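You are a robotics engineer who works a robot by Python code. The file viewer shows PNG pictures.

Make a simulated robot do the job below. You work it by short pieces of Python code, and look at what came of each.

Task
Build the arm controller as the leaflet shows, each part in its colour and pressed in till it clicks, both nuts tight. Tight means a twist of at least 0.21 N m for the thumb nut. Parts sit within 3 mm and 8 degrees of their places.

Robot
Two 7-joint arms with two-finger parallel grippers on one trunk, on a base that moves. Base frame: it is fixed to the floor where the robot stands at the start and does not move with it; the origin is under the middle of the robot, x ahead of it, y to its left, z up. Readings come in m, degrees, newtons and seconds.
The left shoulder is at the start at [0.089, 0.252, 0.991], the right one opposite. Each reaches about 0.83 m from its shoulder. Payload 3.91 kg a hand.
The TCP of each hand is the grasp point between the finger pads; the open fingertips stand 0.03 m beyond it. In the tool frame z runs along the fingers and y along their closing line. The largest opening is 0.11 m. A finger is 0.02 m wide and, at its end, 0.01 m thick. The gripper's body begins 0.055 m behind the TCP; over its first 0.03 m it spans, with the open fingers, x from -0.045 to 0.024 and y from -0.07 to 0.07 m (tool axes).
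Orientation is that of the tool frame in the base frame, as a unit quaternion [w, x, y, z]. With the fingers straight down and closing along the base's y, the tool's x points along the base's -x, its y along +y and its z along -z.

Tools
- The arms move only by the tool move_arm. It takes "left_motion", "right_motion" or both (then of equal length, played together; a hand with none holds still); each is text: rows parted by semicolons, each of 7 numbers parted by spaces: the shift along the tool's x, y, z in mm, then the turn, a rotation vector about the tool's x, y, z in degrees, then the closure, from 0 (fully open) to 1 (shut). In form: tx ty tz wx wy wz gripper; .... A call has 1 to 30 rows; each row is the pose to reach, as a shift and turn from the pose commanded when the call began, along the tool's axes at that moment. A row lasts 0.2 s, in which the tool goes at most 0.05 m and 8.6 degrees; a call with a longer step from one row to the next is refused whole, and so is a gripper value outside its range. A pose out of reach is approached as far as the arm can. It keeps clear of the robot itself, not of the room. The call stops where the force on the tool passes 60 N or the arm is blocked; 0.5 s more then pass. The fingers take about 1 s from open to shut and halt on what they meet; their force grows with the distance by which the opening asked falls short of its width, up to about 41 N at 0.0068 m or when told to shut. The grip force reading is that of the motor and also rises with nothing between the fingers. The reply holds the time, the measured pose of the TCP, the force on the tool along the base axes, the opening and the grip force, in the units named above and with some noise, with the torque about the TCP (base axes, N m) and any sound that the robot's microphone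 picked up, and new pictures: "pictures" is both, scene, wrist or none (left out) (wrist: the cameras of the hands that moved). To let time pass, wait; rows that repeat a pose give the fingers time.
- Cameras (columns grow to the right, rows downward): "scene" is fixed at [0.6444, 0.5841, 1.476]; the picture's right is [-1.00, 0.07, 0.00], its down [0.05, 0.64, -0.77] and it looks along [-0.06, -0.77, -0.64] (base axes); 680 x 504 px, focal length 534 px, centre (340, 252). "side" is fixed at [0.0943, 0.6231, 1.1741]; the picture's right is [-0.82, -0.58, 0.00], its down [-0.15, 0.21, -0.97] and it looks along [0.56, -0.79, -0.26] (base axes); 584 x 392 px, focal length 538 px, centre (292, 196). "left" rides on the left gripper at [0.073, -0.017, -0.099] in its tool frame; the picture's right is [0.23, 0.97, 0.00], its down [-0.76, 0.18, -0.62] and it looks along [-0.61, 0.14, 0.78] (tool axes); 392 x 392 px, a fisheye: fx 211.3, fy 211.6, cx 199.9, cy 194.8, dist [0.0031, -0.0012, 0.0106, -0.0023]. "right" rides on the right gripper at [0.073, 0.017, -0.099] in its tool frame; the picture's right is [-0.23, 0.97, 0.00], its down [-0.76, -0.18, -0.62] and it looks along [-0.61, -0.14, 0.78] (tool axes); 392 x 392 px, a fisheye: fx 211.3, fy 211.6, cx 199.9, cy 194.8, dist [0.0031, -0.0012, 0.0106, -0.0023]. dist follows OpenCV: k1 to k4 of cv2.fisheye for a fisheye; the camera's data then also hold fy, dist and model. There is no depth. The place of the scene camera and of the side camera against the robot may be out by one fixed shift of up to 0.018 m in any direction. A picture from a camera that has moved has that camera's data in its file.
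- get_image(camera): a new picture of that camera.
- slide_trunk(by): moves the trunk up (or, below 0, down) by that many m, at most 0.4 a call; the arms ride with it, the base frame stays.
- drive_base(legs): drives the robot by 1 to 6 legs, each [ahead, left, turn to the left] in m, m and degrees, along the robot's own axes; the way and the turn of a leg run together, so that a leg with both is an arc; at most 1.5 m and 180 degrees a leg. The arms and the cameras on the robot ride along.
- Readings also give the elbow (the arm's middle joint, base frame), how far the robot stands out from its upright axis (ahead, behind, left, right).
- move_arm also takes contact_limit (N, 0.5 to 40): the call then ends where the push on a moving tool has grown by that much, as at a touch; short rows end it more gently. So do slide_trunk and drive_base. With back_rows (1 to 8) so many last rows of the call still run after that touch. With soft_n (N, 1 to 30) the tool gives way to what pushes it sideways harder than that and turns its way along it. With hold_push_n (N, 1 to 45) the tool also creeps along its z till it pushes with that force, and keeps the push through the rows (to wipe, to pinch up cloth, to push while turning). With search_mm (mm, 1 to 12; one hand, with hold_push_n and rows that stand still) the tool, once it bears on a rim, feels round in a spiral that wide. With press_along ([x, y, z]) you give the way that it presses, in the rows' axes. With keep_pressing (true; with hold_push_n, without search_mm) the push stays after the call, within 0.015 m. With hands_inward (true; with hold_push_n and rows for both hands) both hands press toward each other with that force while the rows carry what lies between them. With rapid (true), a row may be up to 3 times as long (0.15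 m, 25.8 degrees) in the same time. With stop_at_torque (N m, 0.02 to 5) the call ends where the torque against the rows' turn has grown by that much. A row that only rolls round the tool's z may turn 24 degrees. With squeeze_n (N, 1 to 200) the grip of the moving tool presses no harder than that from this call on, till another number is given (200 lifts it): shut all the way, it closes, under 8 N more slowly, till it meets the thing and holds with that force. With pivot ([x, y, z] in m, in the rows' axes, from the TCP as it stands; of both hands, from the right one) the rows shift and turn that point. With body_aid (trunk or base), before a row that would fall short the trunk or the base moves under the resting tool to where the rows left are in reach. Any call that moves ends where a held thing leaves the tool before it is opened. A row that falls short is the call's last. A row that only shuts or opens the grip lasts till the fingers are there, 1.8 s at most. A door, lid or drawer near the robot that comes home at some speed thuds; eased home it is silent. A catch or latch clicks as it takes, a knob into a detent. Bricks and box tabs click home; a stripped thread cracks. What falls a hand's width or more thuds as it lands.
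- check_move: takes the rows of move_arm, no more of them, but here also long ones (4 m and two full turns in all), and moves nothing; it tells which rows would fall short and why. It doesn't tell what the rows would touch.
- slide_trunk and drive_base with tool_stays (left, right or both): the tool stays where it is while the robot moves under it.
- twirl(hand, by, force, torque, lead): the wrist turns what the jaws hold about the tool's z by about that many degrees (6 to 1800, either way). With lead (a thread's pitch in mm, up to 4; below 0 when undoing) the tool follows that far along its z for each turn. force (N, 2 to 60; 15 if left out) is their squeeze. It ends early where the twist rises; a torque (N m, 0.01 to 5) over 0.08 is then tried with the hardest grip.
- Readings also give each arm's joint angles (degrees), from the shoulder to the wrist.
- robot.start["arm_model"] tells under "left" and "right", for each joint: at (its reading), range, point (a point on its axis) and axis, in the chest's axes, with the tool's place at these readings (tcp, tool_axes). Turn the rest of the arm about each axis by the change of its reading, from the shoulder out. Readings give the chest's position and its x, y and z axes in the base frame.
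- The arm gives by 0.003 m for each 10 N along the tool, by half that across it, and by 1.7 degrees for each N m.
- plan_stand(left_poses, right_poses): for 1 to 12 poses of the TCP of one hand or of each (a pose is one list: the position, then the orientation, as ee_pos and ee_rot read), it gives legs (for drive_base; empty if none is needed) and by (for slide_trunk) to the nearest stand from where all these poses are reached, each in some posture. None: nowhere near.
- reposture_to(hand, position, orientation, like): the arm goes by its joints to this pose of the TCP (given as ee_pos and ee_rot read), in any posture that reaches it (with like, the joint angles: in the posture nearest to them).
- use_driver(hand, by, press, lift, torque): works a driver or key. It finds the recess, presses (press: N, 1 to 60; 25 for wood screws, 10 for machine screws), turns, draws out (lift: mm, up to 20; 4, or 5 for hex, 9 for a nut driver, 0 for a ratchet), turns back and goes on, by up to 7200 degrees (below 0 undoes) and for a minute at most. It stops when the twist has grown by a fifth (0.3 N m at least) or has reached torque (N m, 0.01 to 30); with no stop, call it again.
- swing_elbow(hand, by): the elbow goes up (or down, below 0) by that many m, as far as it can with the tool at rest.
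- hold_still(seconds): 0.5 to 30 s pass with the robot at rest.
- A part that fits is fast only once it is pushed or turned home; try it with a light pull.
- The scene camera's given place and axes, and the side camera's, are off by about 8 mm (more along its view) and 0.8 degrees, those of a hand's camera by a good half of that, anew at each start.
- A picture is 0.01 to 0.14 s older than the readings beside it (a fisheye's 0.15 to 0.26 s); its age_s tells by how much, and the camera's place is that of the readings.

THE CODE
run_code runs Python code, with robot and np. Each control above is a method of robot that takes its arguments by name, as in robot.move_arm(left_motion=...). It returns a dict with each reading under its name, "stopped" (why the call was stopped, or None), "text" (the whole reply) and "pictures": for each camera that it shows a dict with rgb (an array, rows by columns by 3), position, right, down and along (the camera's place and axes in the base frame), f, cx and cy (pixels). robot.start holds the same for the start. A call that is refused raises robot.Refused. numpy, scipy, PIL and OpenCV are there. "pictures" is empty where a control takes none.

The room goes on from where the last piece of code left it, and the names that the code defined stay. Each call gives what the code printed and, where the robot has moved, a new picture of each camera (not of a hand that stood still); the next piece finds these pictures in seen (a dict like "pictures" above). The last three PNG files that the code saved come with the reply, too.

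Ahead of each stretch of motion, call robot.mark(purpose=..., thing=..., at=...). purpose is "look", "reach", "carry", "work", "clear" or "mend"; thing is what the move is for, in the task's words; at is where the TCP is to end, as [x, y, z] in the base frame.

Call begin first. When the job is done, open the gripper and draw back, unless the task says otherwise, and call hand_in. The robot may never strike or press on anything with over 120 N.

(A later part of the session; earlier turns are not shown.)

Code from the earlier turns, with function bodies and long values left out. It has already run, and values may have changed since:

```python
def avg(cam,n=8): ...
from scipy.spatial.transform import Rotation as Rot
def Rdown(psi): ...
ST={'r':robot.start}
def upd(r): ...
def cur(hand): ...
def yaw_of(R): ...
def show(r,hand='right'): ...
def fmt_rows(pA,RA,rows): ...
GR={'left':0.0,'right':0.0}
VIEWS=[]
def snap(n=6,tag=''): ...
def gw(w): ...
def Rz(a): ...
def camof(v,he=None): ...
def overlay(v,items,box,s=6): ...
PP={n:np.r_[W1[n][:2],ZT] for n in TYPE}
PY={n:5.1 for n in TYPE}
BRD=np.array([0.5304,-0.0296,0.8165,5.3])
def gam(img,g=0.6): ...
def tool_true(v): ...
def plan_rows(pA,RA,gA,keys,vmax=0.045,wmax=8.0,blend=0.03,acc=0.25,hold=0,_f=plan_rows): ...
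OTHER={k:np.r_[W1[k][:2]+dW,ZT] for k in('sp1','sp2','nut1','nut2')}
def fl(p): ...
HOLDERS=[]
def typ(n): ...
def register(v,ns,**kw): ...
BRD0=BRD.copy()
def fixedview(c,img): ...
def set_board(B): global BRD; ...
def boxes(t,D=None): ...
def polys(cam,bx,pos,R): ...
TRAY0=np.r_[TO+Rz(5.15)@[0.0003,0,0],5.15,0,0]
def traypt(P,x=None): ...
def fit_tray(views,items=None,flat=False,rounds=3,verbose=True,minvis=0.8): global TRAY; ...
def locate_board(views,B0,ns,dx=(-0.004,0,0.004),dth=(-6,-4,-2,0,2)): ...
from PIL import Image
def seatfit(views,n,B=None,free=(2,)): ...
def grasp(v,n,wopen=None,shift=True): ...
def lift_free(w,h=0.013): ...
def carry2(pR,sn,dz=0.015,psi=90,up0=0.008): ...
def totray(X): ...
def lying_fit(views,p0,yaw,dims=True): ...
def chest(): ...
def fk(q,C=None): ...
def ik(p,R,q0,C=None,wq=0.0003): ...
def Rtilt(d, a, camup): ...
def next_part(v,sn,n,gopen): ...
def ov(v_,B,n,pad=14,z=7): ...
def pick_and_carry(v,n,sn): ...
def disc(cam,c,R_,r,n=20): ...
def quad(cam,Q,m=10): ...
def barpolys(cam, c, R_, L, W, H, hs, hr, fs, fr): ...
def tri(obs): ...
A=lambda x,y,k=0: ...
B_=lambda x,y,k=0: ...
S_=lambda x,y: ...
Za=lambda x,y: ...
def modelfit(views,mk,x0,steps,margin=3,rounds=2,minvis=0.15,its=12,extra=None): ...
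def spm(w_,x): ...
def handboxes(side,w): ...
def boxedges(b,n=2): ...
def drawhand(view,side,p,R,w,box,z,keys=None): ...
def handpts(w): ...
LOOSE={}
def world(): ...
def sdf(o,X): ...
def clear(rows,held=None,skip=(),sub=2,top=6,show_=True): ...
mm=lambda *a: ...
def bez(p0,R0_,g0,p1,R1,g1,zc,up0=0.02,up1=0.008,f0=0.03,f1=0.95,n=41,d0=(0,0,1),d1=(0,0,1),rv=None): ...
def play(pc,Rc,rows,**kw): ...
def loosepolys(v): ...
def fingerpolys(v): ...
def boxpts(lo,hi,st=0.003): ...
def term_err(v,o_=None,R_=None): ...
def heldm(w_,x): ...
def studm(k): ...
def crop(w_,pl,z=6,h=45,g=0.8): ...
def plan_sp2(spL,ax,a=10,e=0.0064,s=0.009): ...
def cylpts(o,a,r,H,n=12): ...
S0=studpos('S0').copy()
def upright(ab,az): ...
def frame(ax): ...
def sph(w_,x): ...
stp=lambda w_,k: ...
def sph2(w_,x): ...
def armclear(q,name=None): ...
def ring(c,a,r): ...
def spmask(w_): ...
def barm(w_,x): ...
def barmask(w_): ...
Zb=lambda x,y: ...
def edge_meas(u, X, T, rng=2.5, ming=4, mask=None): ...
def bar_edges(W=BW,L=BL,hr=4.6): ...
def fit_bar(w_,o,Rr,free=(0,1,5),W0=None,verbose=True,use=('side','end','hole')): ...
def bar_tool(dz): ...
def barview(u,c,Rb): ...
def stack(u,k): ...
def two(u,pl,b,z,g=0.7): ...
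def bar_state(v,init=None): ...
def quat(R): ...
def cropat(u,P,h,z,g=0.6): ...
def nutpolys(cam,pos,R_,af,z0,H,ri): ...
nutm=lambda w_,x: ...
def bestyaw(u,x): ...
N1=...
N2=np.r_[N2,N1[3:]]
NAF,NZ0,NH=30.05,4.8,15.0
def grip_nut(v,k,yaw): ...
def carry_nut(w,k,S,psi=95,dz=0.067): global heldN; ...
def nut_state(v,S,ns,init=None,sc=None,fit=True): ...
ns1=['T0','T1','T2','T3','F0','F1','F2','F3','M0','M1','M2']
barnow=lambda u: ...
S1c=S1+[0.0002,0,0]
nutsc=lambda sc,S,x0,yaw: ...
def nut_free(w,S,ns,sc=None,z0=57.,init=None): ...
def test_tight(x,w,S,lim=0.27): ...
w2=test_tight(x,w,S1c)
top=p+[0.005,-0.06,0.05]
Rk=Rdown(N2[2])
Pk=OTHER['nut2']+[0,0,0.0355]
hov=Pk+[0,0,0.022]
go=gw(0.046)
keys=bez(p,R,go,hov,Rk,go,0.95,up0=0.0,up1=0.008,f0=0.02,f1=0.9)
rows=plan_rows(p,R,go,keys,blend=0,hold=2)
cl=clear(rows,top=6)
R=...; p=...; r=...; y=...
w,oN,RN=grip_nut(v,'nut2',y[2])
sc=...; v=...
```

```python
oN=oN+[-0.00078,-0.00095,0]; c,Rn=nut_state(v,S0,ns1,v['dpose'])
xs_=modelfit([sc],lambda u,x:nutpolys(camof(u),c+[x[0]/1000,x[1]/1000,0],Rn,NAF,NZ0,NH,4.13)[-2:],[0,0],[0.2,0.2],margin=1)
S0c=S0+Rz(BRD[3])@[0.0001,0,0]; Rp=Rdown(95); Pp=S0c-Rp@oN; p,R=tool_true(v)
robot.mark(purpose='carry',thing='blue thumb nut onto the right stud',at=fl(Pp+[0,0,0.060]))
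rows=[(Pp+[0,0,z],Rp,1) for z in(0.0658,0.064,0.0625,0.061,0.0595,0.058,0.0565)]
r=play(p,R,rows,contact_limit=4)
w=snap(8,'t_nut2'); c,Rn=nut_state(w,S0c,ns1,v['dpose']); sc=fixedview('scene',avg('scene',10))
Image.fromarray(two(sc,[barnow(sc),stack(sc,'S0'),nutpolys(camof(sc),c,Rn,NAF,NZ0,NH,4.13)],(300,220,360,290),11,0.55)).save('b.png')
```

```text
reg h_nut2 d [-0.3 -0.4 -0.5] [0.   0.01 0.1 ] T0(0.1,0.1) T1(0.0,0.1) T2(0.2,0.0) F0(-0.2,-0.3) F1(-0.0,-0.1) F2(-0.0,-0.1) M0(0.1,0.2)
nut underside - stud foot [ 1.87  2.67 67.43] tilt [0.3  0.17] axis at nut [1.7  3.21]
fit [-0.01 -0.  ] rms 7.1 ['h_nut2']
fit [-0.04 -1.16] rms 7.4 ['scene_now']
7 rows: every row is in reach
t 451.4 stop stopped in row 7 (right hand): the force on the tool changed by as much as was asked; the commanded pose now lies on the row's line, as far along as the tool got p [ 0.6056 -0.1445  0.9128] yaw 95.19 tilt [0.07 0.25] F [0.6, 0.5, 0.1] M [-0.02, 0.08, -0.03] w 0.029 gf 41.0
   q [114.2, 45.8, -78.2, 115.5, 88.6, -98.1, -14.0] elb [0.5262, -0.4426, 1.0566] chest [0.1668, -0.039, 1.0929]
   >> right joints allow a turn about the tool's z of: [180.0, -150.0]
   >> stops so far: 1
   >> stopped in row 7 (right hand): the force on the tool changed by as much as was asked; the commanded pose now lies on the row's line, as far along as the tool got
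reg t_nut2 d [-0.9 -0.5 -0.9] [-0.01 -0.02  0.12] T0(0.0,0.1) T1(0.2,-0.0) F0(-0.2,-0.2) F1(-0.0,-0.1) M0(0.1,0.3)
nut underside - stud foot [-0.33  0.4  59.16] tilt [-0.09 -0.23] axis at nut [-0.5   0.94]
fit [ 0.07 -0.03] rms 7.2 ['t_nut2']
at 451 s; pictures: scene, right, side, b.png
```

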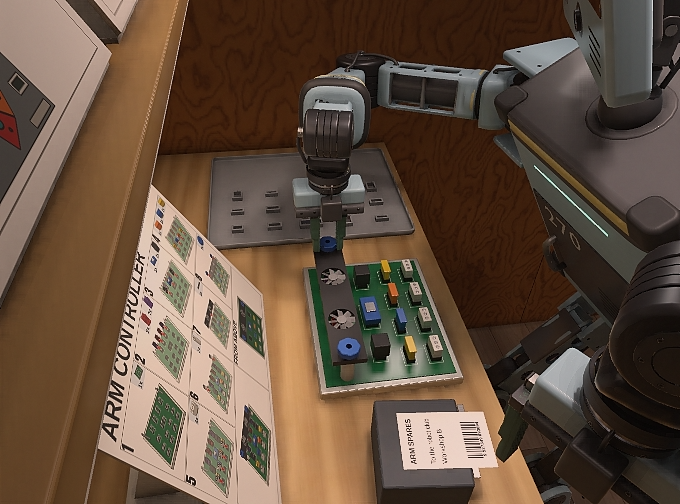

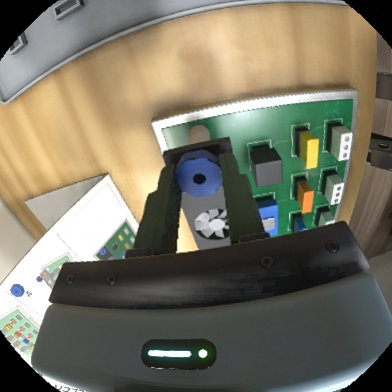

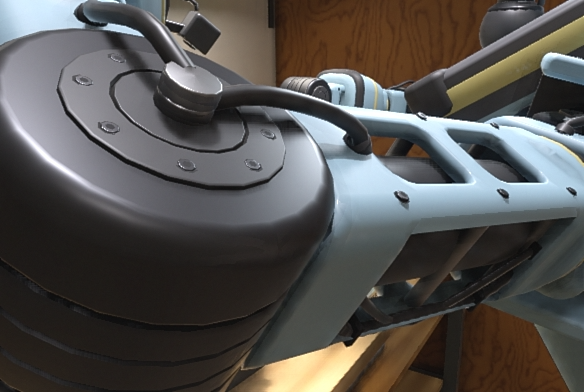

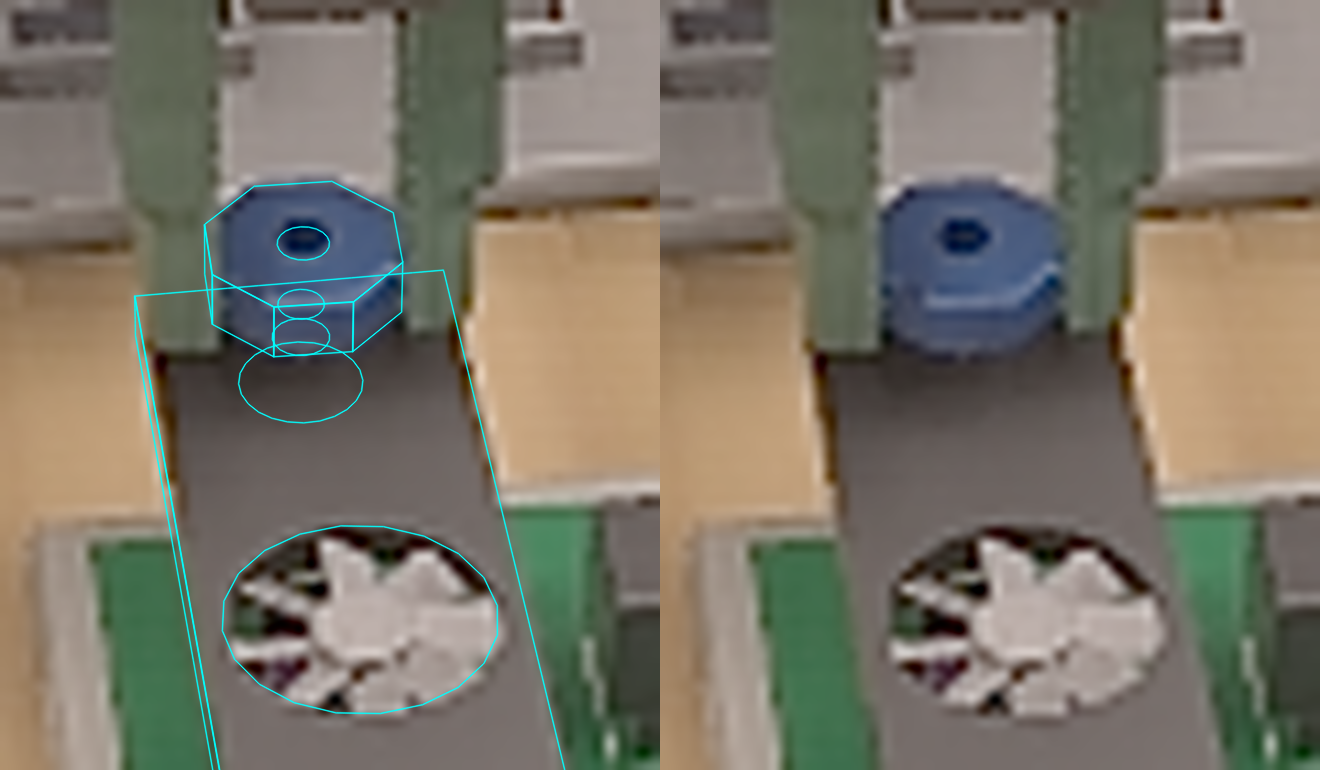

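```python
robot.mark(purpose='work',thing='screw the blue thumb nut onto the right stud',at=fl(Pp+[0,0,0.0545]))
z0=ST['r']['right_ee_pos'][2]
def rollrows(angs,o):
    out=[]
    for a in angs:
        d=o[:2]-Rz(a)[:2,:2]@o[:2]; out.append('%.2f %.2f 0 0 0 %.1f 1'%(d[0]*1000,d[1]*1000,a))
    return ';'.join(out)
txt=rollrows((0,8,28,50,72,94,116,136,152,160),oN)
try: r=robot.move_arm(right_motion=txt,hold_push_n=5,stop_at_torque=0.15,pictures='none')
except robot.Refused as e:
    print('refused',e); r=robot.move_arm(right_motion=';'.join('0.4 0 0 0 0 %.1f 1'%a for a in(0,8,28,50,72,94,116,136,152,160)),hold_push_n=5,stop_at_torque=0.15,pictures='none')
upd(r); show(r); print('dz',(r['right_ee_pos'][2]-z0)*1000)
if r['stopped'] is None:
    F=np.array(r['right_wrist_force']); p,R=cur('right'); d=R.T@np.array([F[0]*0.2,F[1]*0.2,3.6])
    r=upd(robot.move_arm(right_motion=';'.join(['%.2f %.2f %.2f 0 0 0 1'%tuple(d)]*3),pictures='none')); show(r); print(r['right_mean force'])
    w=snap(6,'s_nut2'); c,Rn=nut_state(w,S0c,ns1)
```

```text
t 454.2 stop None p [ 0.6058 -0.1482  0.9117] yaw -64.84 tilt [ 0.19 -0.12] F [0.9, -4.2, 4.2] M [-0.2, 0.13, 0.01] w 0.029 gf 40.8
   q [108.3, 44.9, -71.0, 115.5, 85.7, -102.8, 145.5] elb [0.5289, -0.4363, 1.0357] chest [0.1667, -0.0395, 1.093]
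   >> right joints allow a turn about the tool's z of: [20.0, -310.0]
   >> stops so far: 1
dz -1.0999999999999899
t 454.9 stop None p [ 0.6058 -0.1482  0.9117] yaw -64.68 tilt [ 0.19 -0.12] F [-0.7, -0.7, -2.7] M [-0.06, 0.06, -0.04] w 0.029 gf 41.2
   q [108.2, 45.0, -71.0, 115.6, 85.8, -102.8, 145.4] elb [0.5269, -0.439, 1.0377] chest [0.1669, -0.0389, 1.0929]
   >> right joints allow a turn about the tool's z of: [20.0, -310.0]
   >> stops so far: 1
[0.2, 0.78, -2.21]
reg s_nut2 d [2.3 0.9 1.1] [0.06 0.04 0.14] T0(-0.0,-0.1) T1(-0.2,0.1) F0(0.2,-0.1) F1(-0.0,0.1) M0(0.1,-0.1)
nut underside - stud foot [ 0.26 -0.75 59.21] tilt [-0.28  0.12] axis at nut [ 0.6  -1.19]
fit [0.14 0.08] rms 10.5 ['s_nut2']
at 455 s; pictures: scene, right, side
```

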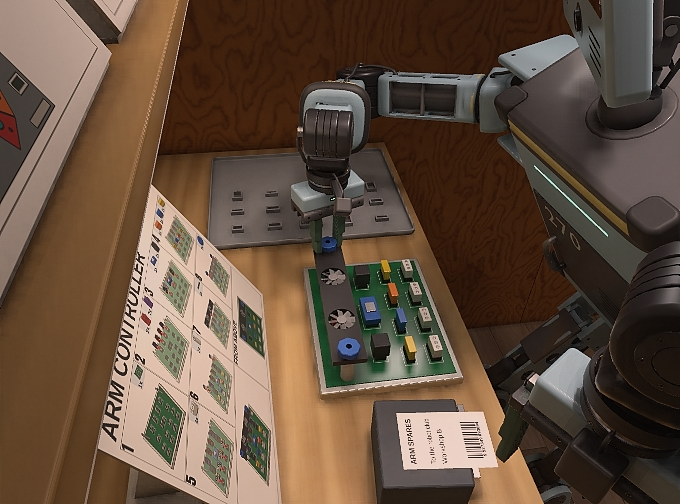

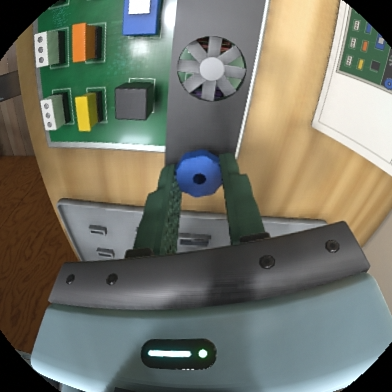

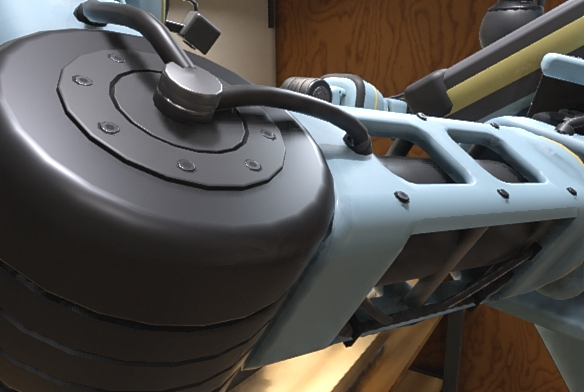

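```python
r=upd(robot.twirl(hand='right',by=1500,force=15,torque=0.28,lead=1.25)); show(r)
GR['right']=gw(r['right_width'])
w=snap(6,'w1_nut2'); x=nut_free(w,S0c,ns1,z0=54.5)
```

```text
t 514.4 stop None p [ 0.6065 -0.1453  0.9085] yaw -65.00 tilt [-0.02 -0.67] F [-0.4, 0.0, -0.4] M [-0.02, 0.01, 0.03] w 0.0453 gf 0.1
   q [94.3, 39.1, -54.1, 115.2, 77.9, -115.2, 144.0] elb [0.5221, -0.4132, 0.974] chest [0.1671, -0.0378, 1.0932]
   >> stops so far: 1
   >> fingers rolled: 900.0
   >> strokes: 6
reg w1_nut2 d [3.5 1.6 0.1] [0.07 0.03 0.13] T0(-0.1,-0.1) T1(-0.2,0.2) F0(0.2,-0.1) F1(-0.1,0.1) M0(0.1,-0.0)
fit [56.74 25.36] rms 9.8 ['w1_nut2']
tool axis - stud [0.2 0.5] fingertips over nut underside 1.8 flats off the pads by 0.2
at 514 s; pictures: scene, right, side, a.png
```

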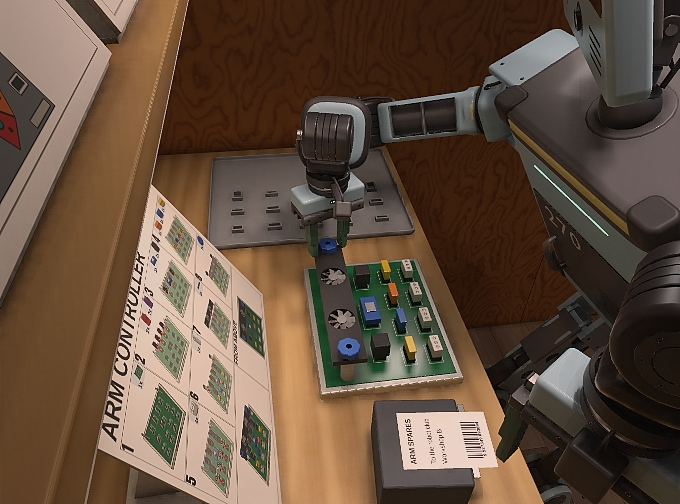

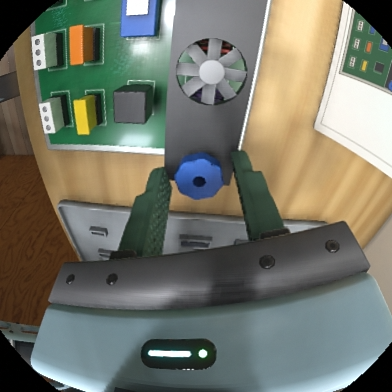

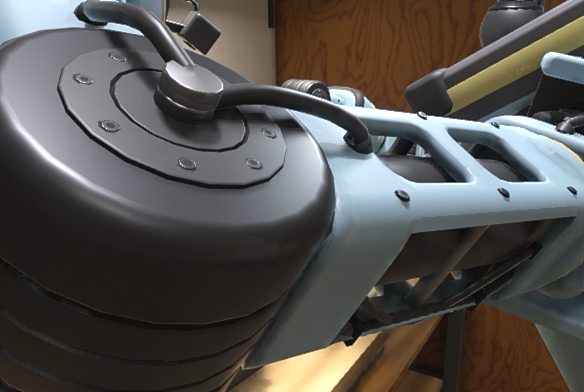

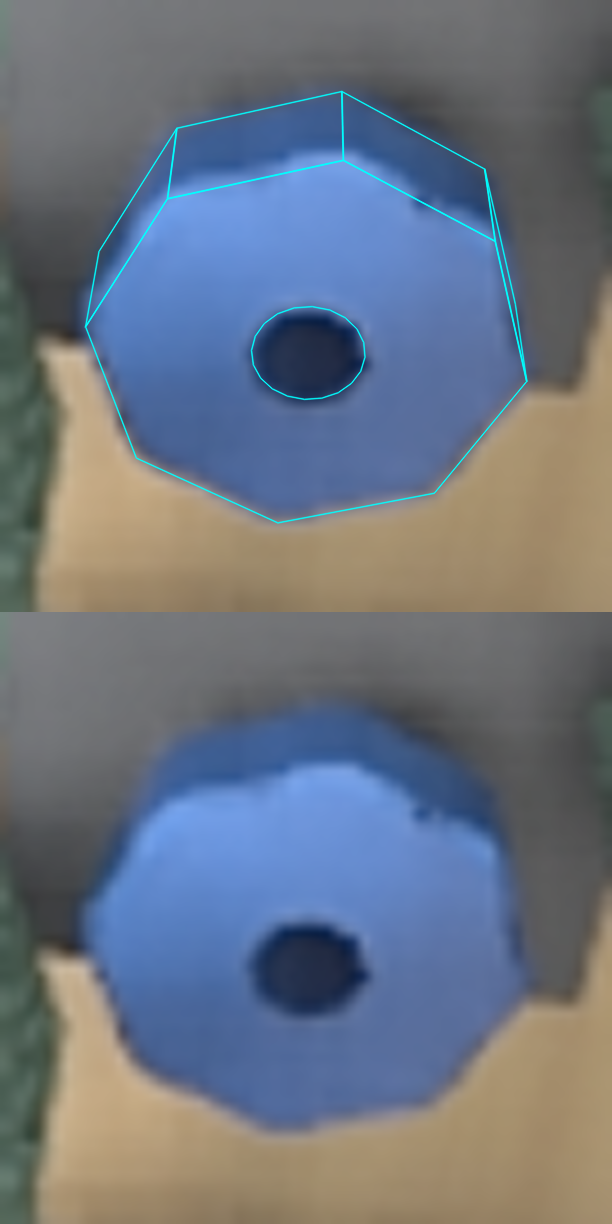

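```python
g=GR['right']
txt=';'.join(['0 0 -1.5 0 0 -4 %.4f'%g]+['0 0 -1.5 0 0 %.1f %.4f'%(a,g) for a in -np.r_[np.linspace(26,214,9),225,225]])
print(robot.check_move(right_motion=txt)['text'])
r=upd(robot.move_arm(right_motion=txt,pictures='none')); show(r)
w=snap(6,'w2_nut2'); x=nut_free(w,S0c,ns1,z0=56.5)
```

```text
every row is in reach
t 517.0 stop None p [ 0.6075 -0.1475  0.9093] yaw 160.08 tilt [ 0.05 -0.36] F [0.0, 0.1, -0.4] M [0.04, 0.0, 0.04] w 0.0453 gf 0.0
   q [111.6, 45.4, -75.4, 115.4, 87.2, -100.2, -79.1] elb [0.5288, -0.4401, 1.0474] chest [0.1667, -0.0384, 1.0928]
   >> right joints allow a turn about the tool's z of: [250.0, -90.0]
   >> stops so far: 1
reg w2_nut2 d [ 2.4  2.8 -0.6] [ 0.02 -0.02 -0.02] M0(-0.0,-0.0)
fit [51.63 23.66] rms 10.0 ['w2_nut2']
tool axis - stud [2.2 5.2] fingertips over nut underside 7.4 flats off the pads by -1.5
at 517 s; pictures: scene, right, side, a.png
```

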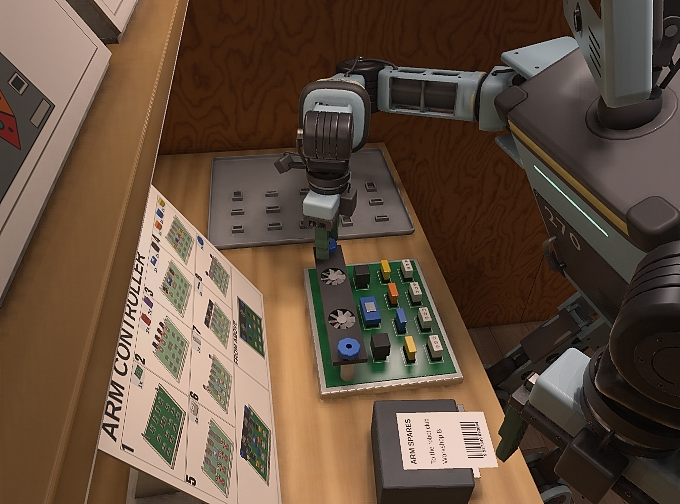

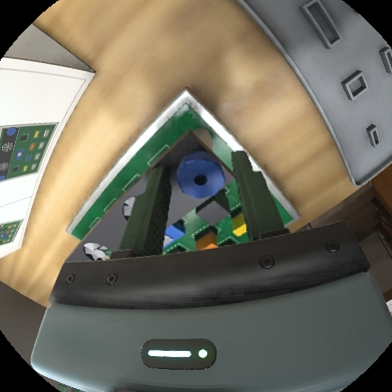

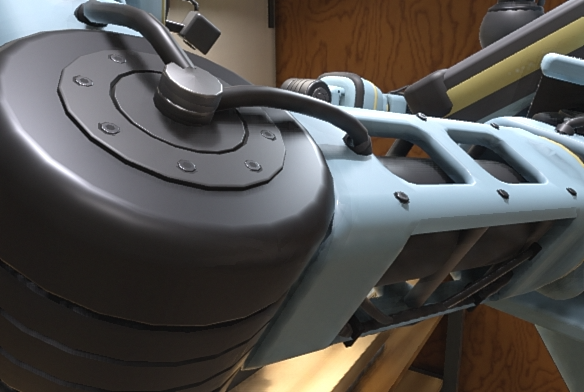

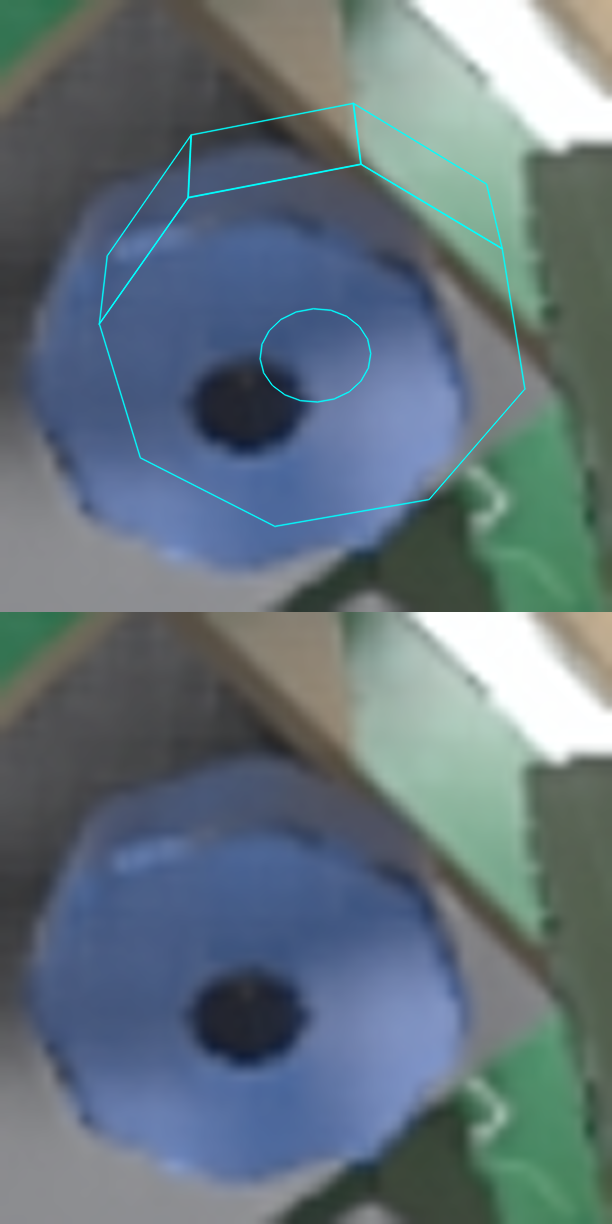

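```python
def nut_in_tool(w,oz):
    w['dpose']=np.zeros(6); p,R=tool_true(w)
    mk=lambda u,x:nutpolys(camof(u),p+R@np.array([x[0],x[1],oz])/1000,Rz(yaw_of(R)+x[2]),NAF,NZ0,NH,4.13)
    x=modelfit([w],mk,[0,0,0],[0.2,0.2,1],margin=3,rounds=3); Image.fromarray(crop(w,mk(w,x),9,34,0.7)).save('a.png'); return x
wprev=[u for u in VIEWS if u['tag']=='w1_nut2'][-1]
print('before',nut_in_tool(dict(wprev),33.5))
xr=nut_in_tool(w,34.5)
```

```text
fit [-0.47 -0.4   0.14] rms 9.8 ['w1_nut2']
before [-0.4695 -0.3975  0.1441]
fit [-0.24  0.26  6.47] rms 8.6 ['w2_nut2']
at 517 s; pictures: a.png
```

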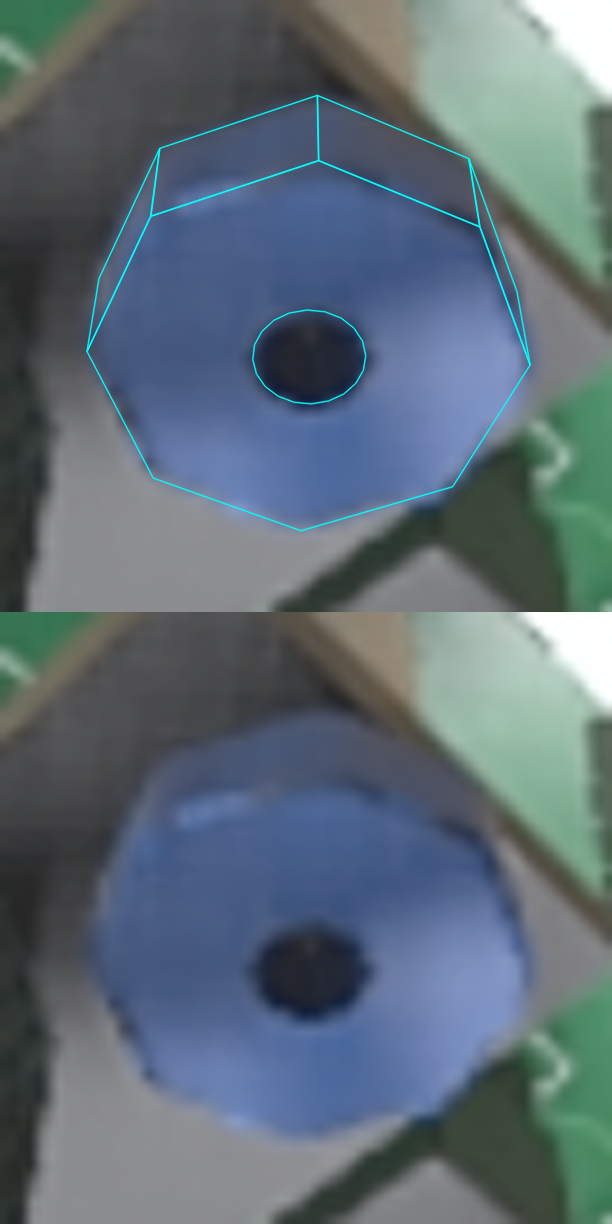

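```python
r=upd(robot.twirl(hand='right',by=800,force=15,torque=0.28,lead=1.25)); show(r)
GR['right']=gw(r['right_width'])
w=snap(6,'w3_nut2'); xr=nut_in_tool(w,34.3); sc=fixedview('scene',avg('scene',10))
Image.fromarray(two(sc,[barnow(sc),nutpolys(camof(sc),S0c+[0,0,0.0543],Rz(yaw_of(cur('right')[1])),NAF,NZ0,NH,4.13)],(300,220,360,290),11,0.55)).save('b.png')
```

```text
t 544.0 stop the twist at the wrist rose to the torque asked for p [ 0.6052 -0.1461  0.9085] yaw -21.43 tilt [-0.16 -0.2 ] F [0.2, -0.4, -0.2] M [0.0, 0.0, 0.0] w 0.0459 gf 0.2
   q [96.1, 40.4, -56.1, 115.3, 79.6, -113.1, 100.8] elb [0.5224, -0.4222, 0.9837] chest [0.1667, -0.0384, 1.0928]
   >> stops so far: 1
   >> fingers rolled: 374.0
   >> strokes: 4
   >> stopped: the twist at the wrist rose to the torque asked for
fit [0.29 0.14 3.82] rms 10.2 ['w3_nut2']
at 544 s; pictures: scene, right, side, a.png, b.png
```

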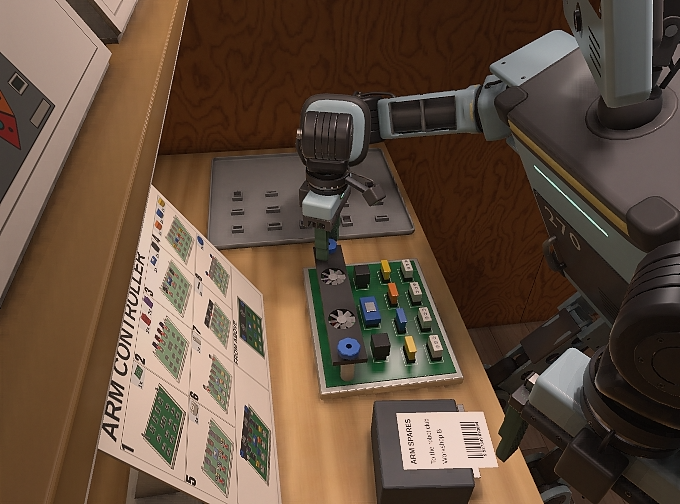

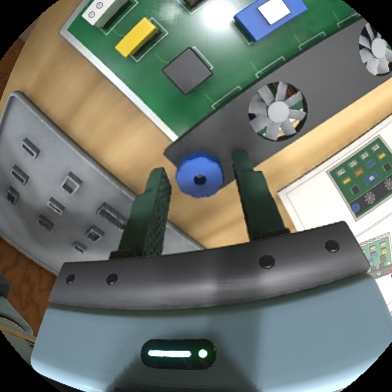

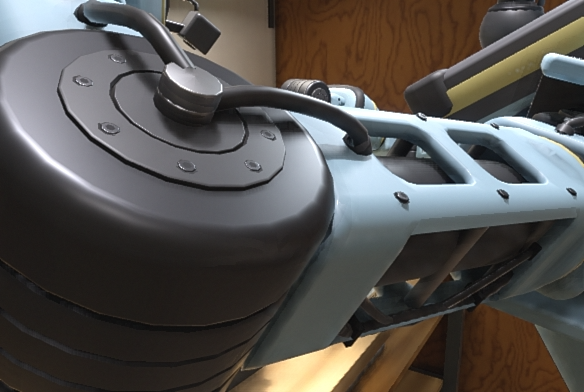

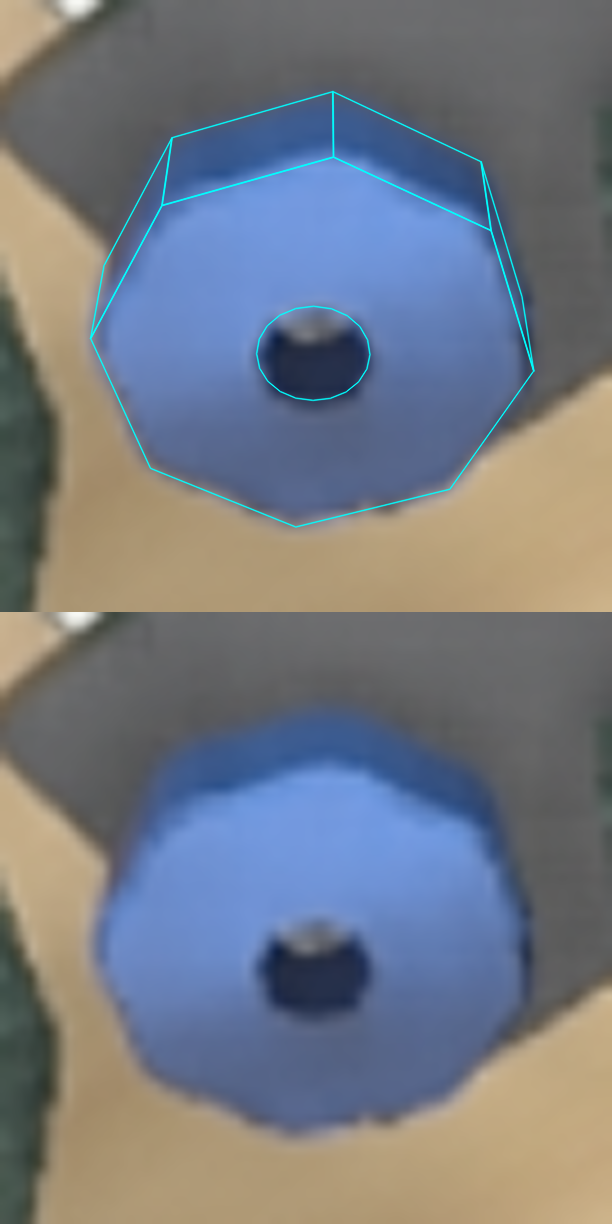

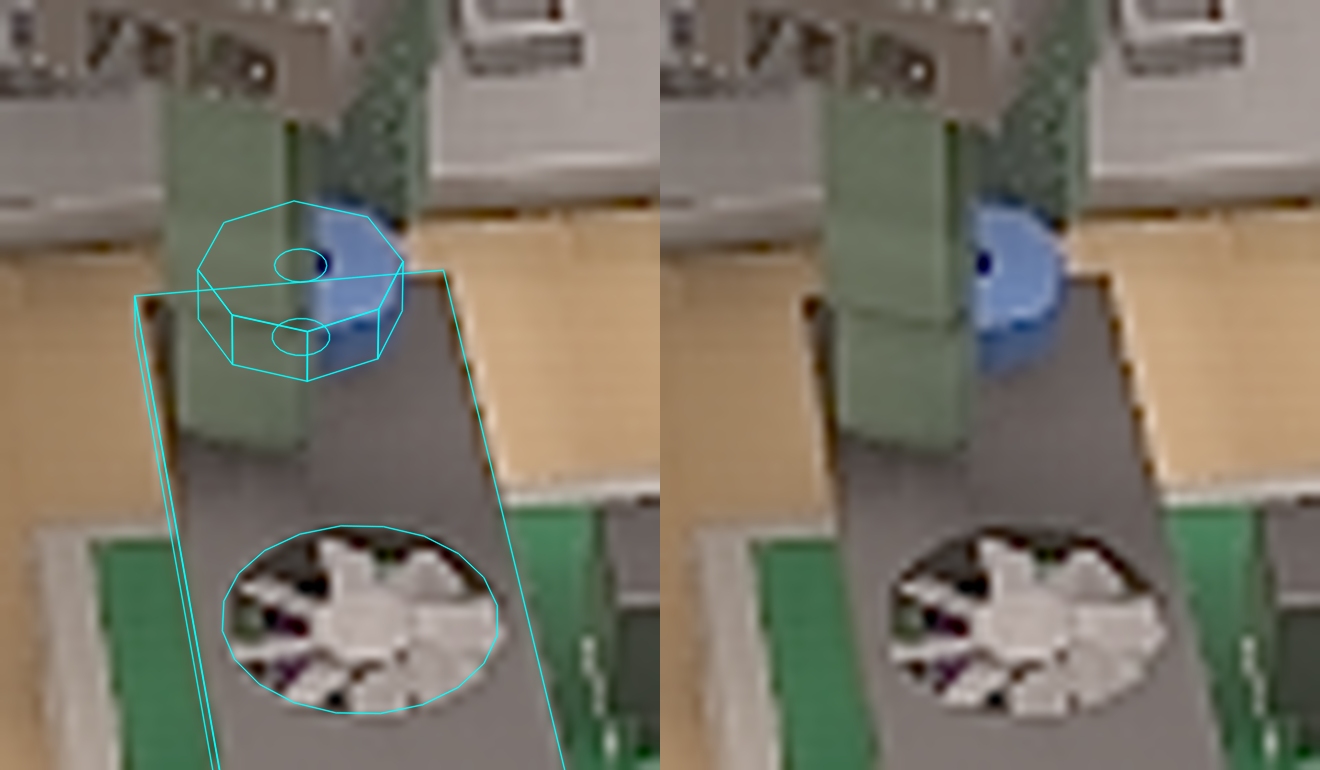

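```python
register(w,ns1,sp=0.003,sr=0.15,rounds=3,store=False,minvis=0.75)
mk=lambda u,x:nutpolys(camof(u),S0c+[0,0,x[0]/1000],Rz(x[1]),NAF,NZ0,NH,4.13)
x=modelfit([w],mk,[54.5,-18],[0.2,1],margin=2); print(yaw_of(tool_true(w)[1]))
robot.mark(purpose='work',thing='check that the right thumb nut is tight',at=fl(cur('right')[0]))
r=upd(robot.move_arm(right_motion='%.2f %.2f 0 0 0 0 1'%(xr[0]*0.5,xr[1]*0.5),pictures='none')); show(r); GR['right']=1
m0=r['right_moment'][2]; y0=yaw_of(cur('right')[1]); lim=float(np.clip(0.27-m0,0.03,0.33)); print('limit',lim)
r=upd(robot.move_arm(right_motion=';'.join('0 0 0 0 0 %.2f 1'%(0.4*i) for i in range(1,25)),stop_at_torque=lim,pictures='none')); show(r)
print('rolled %.2f'%(y0-yaw_of(cur('right')[1])))
w2=snap(5,'tt2'); register(w2,ns1,sp=0.003,sr=0.15,rounds=3,store=False,minvis=0.75); x2=modelfit([w2],mk,x,[0.2,1],margin=2)
```

```text
reg w3_nut2 d [2.9 1.7 0.1] [-0.02  0.01  0.32] T0(-0.1,-0.1) F0(0.1,-0.0) M0(0.4,0.6) M1(-0.3,-0.3)
fit [ 54.21 -15.32] rms 10.5 ['w3_nut2']
-21.147897609574905
t 544.6 stop None p [ 0.605  -0.146   0.9083] yaw -21.43 tilt [-0.27 -0.18] F [-0.8, 0.5, 0.5] M [0.01, 0.0, 0.05] w 0.0292 gf 41.0
   q [97.1, 40.8, -57.3, 115.3, 80.2, -112.3, 101.0] elb [0.5245, -0.4233, 0.9892] chest [0.1688, -0.0373, 1.0928]
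   >> right joints allow a turn about the tool's z of: [70.0, -270.0]
   >> stops so far: 1
limit 0.22000000000000003
t 545.7 stop stopped in row 4 (right hand): the torque grew by the amount asked; the commanded pose is now the measured one p [ 0.605  -0.146   0.9083] yaw -21.32 tilt [-0.25 -0.07] F [0.8, -0.4, 0.6] M [-0.32, 0.33, 0.08] w 0.0292 gf 41.5
   q [99.7, 42.0, -60.8, 115.3, 81.7, -109.7, 101.3] elb [0.529, -0.4294, 0.9983] chest [0.1688, -0.0374, 1.0929]
   >> right joints allow a turn about the tool's z of: [70.0, -270.0]
   >> stops so far: 1
   >> stopped in row 4 (right hand): the torque grew by the amount asked; the commanded pose is now the measured one
rolled -0.11
reg tt2 d [1.4 0.6 0.3] [-0.02  0.01  0.2 ] T0(-0.1,-0.1) F0(0.1,-0.0) M0(0.2,0.5) M1(-0.3,-0.3)
fit [ 54.99 -17.59] rms 10.4 ['tt2']
at 546 s; pictures: scene, right, side
```

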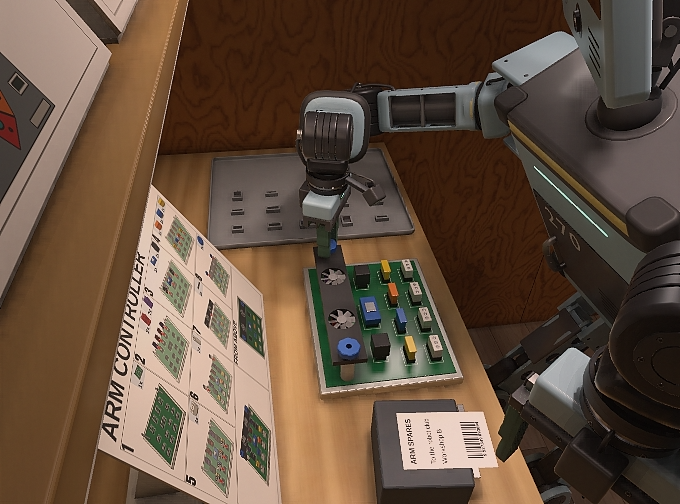

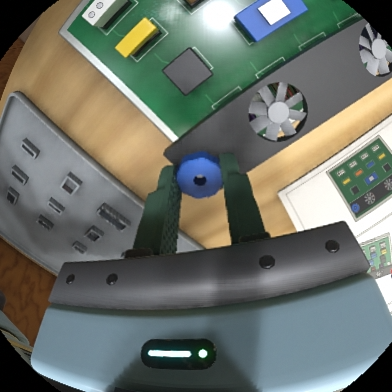

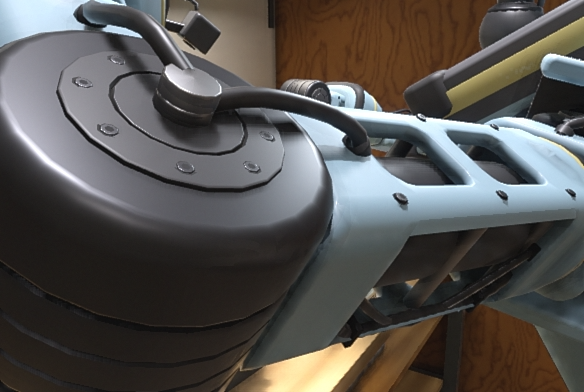

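```python
LOOSE['nutB']=('c',S0c+[0,0,0.0545+0.0075],np.eye(3),mm(16.3,7.5))
p,R=tool_true(w2); go=gw(0.048); end=np.array([0.53,-0.30,1.03])
rows=[(p,R,go)]*2+plan_rows(p,R,go,[(p+[0,0,0.045],R,go),(end,Rdown(-21),0)],blend=0.03,hold=1)
clear(rows[2:])
robot.mark(purpose='clear',thing='blue thumb nut',at=fl(end))
r=play(p,R,rows)
sc=fixedview('scene',avg('scene',12)); v=snap(8,'final')
Image.fromarray(overlay(dict(sc,rgb=gam(sc['f32'],0.7)),[],(290,225,480,410),6)).save('a.png')
Image.fromarray(overlay(dict(v,rgb=gam(v['f32'],0.8)),[],(0,0,392,280),3.5)).save('b.png')
```

```text
clear: tip--nutB 7.7@0 | tip+-nutB 7.7@0 | tip+-bar 13.3@0 | tip--bar 14.0@0 | fin+-nutB 19.5@0 | fin--nutB 19.6@0
12 rows: every row is in reach
t 548.5 stop None p [ 0.5273 -0.3019  1.0295] yaw -21.09 tilt [0. 0.] F [0.4, 1.0, -0.5] M [0.0, -0.04, -0.05] w 0.1099 gf 0.2
   q [126.4, 74.5, -65.9, 130.6, 110.9, -110.6, 93.6] elb [0.4158, -0.5663, 1.1022] chest [0.169, -0.0389, 1.0886]
   >> right joints allow a turn about the tool's z of: [80.0, -260.0]
   >> stops so far: 1
at 548 s; pictures: scene, right, side, a.png, b.png
```

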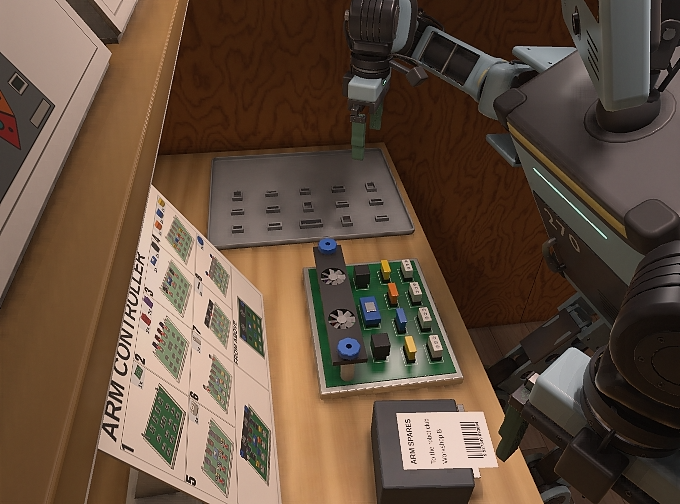

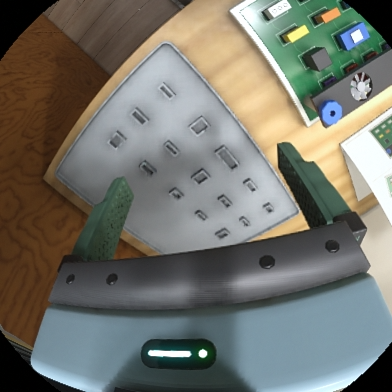

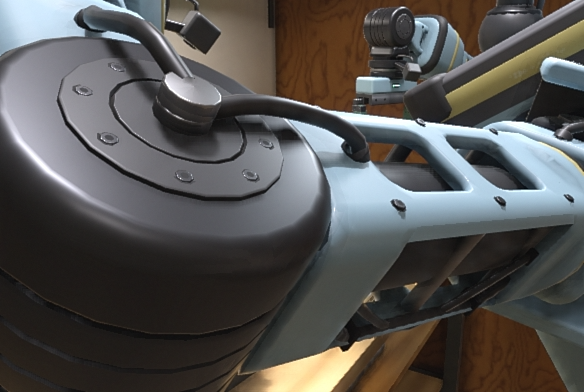

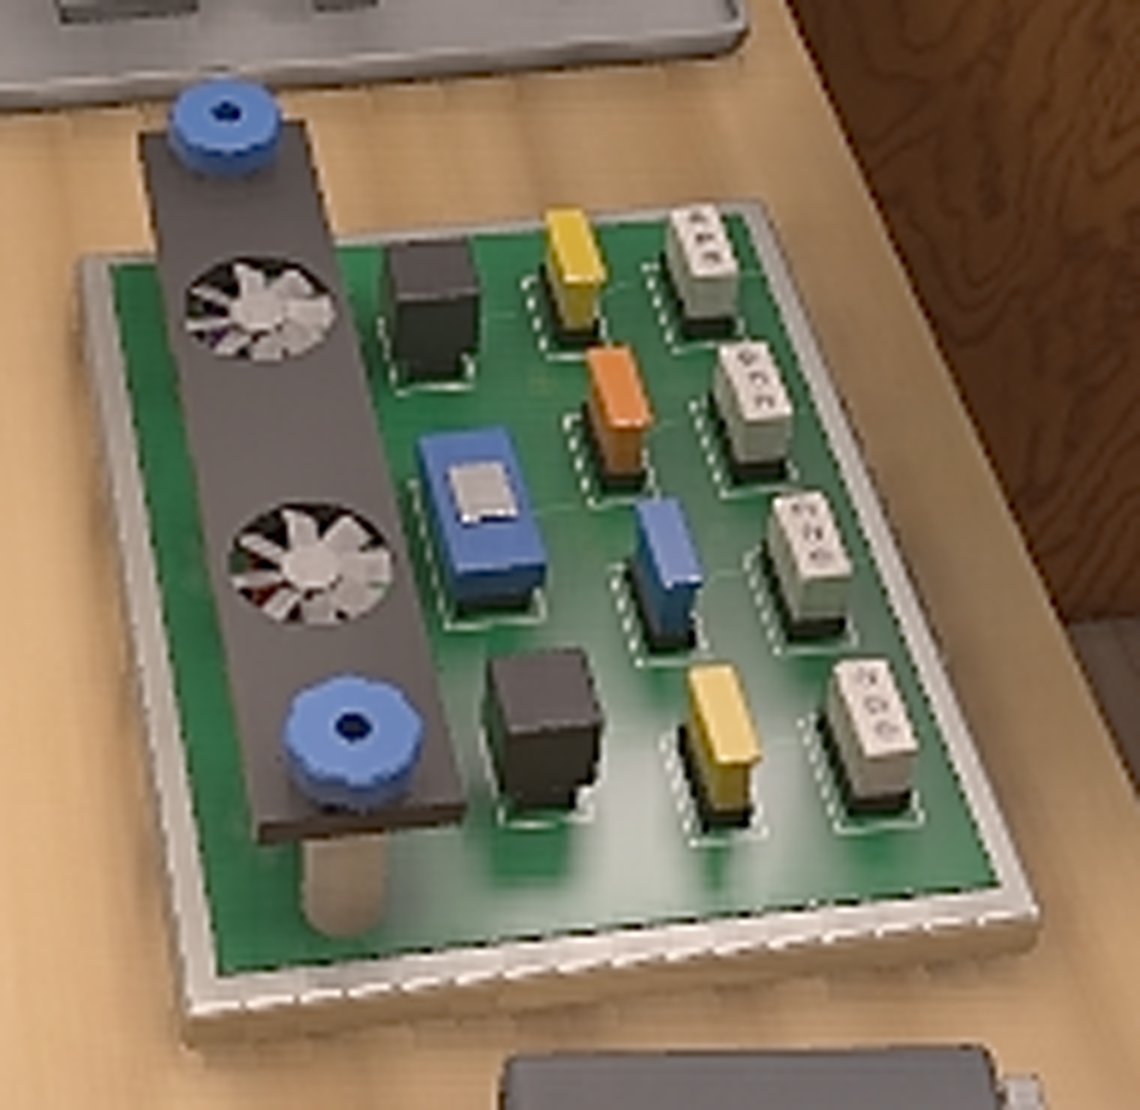

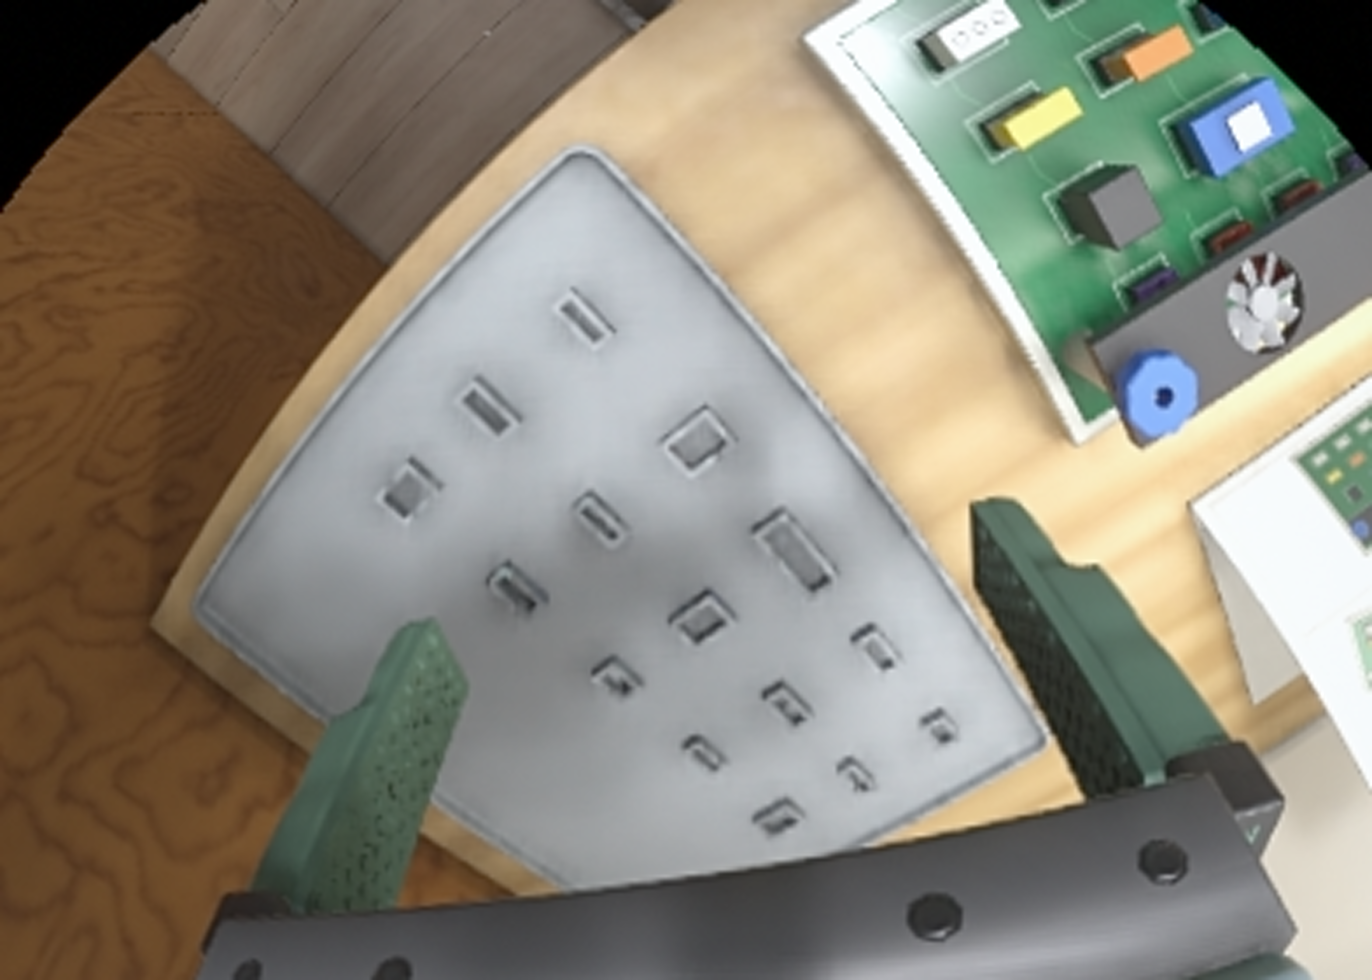

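```python
for n in ['T0','T1','T2','T3','F0','F1','F2','F3','M1']: print(n,seatfit([sc],n,free=(0,2))[0])
for k,S in(('S0',S0c),('S1',S1c)):
    mk=lambda u,x:nutpolys(camof(u),S+[x[0]/1000,0,x[1]/1000],Rz(x[2]),NAF,NZ0,NH,4.13)
    modelfit([sc],mk,[0,54.3,25],[0.2,0.2,1],margin=2)
Bk=BRD.copy(); locate_board([sc],Bk,['T0','T1','T2','T3','F0','F1','F2','F3'],dx=(0,),dth=(-1,0,1)); print('start',BRD0); set_board(Bk)
fit_tray([sc],['H_red1','H_ctrl','H_fuseB','H_rel1','H_fuseY2','H_red2','H_term2','H_pur2'],flat=True); print('start',TRAY0)
s0=robot.start['pictures']['scene']['rgb']
Image.fromarray(np.hstack([s0,sc['rgb']])).save('a.png')
print(ST['r']['left_width'],ST['r']['right_width'])
```

```text
T0 [-0.41 -1.21]
T1 [-0.15 -1.22]
T2 [ 0.13 -1.68]
T3 [ 0.38 -1.66]
F0 [-0.69 -0.47]
F1 [-0.14 -0.28]
F2 [0.08 0.17]
F3 [ 0.08 -0.67]
M1 [0.29 0.18]
fit [-0.61 54.32 25.74] rms 7.0 ['scene_now']
fit [ 0.47 54.79 25.92] rms 6.1 ['scene_now']
board [ 0.5322 -0.0358  0.8186  4.6991] rms 0.15 8
start [ 0.5284 -0.0339  0.8186  5.0808]
tray [ 0.4842 -0.3242  0.8023  4.812   0.      0.    ] scene_now/H_red1(0.1,-0.0) scene_now/H_ctrl(-0.1,-0.1) scene_now/H_fuseB(-0.2,-0.0) scene_now/H_rel1(-0.1,0.0) scene_now/H_fuseY2(0.1,0.0) scene_now/H_red2(-0.1,0.1) scene_now/H_term2(0.0,0.0) scene_now/H_pur2(0.1,-0.0)
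start [ 0.4859 -0.3305  0.8023  5.15    0.      0.    ]
0.1103 0.1099
at 548 s; pictures: a.png
```

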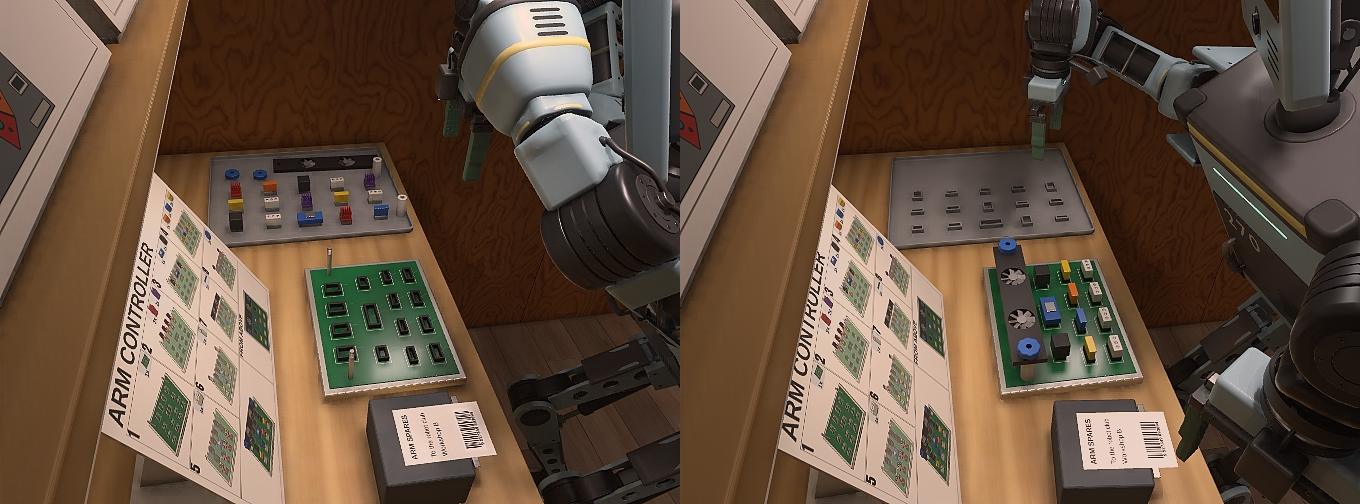

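Request:
hand_in()

```text
Handed in.
```

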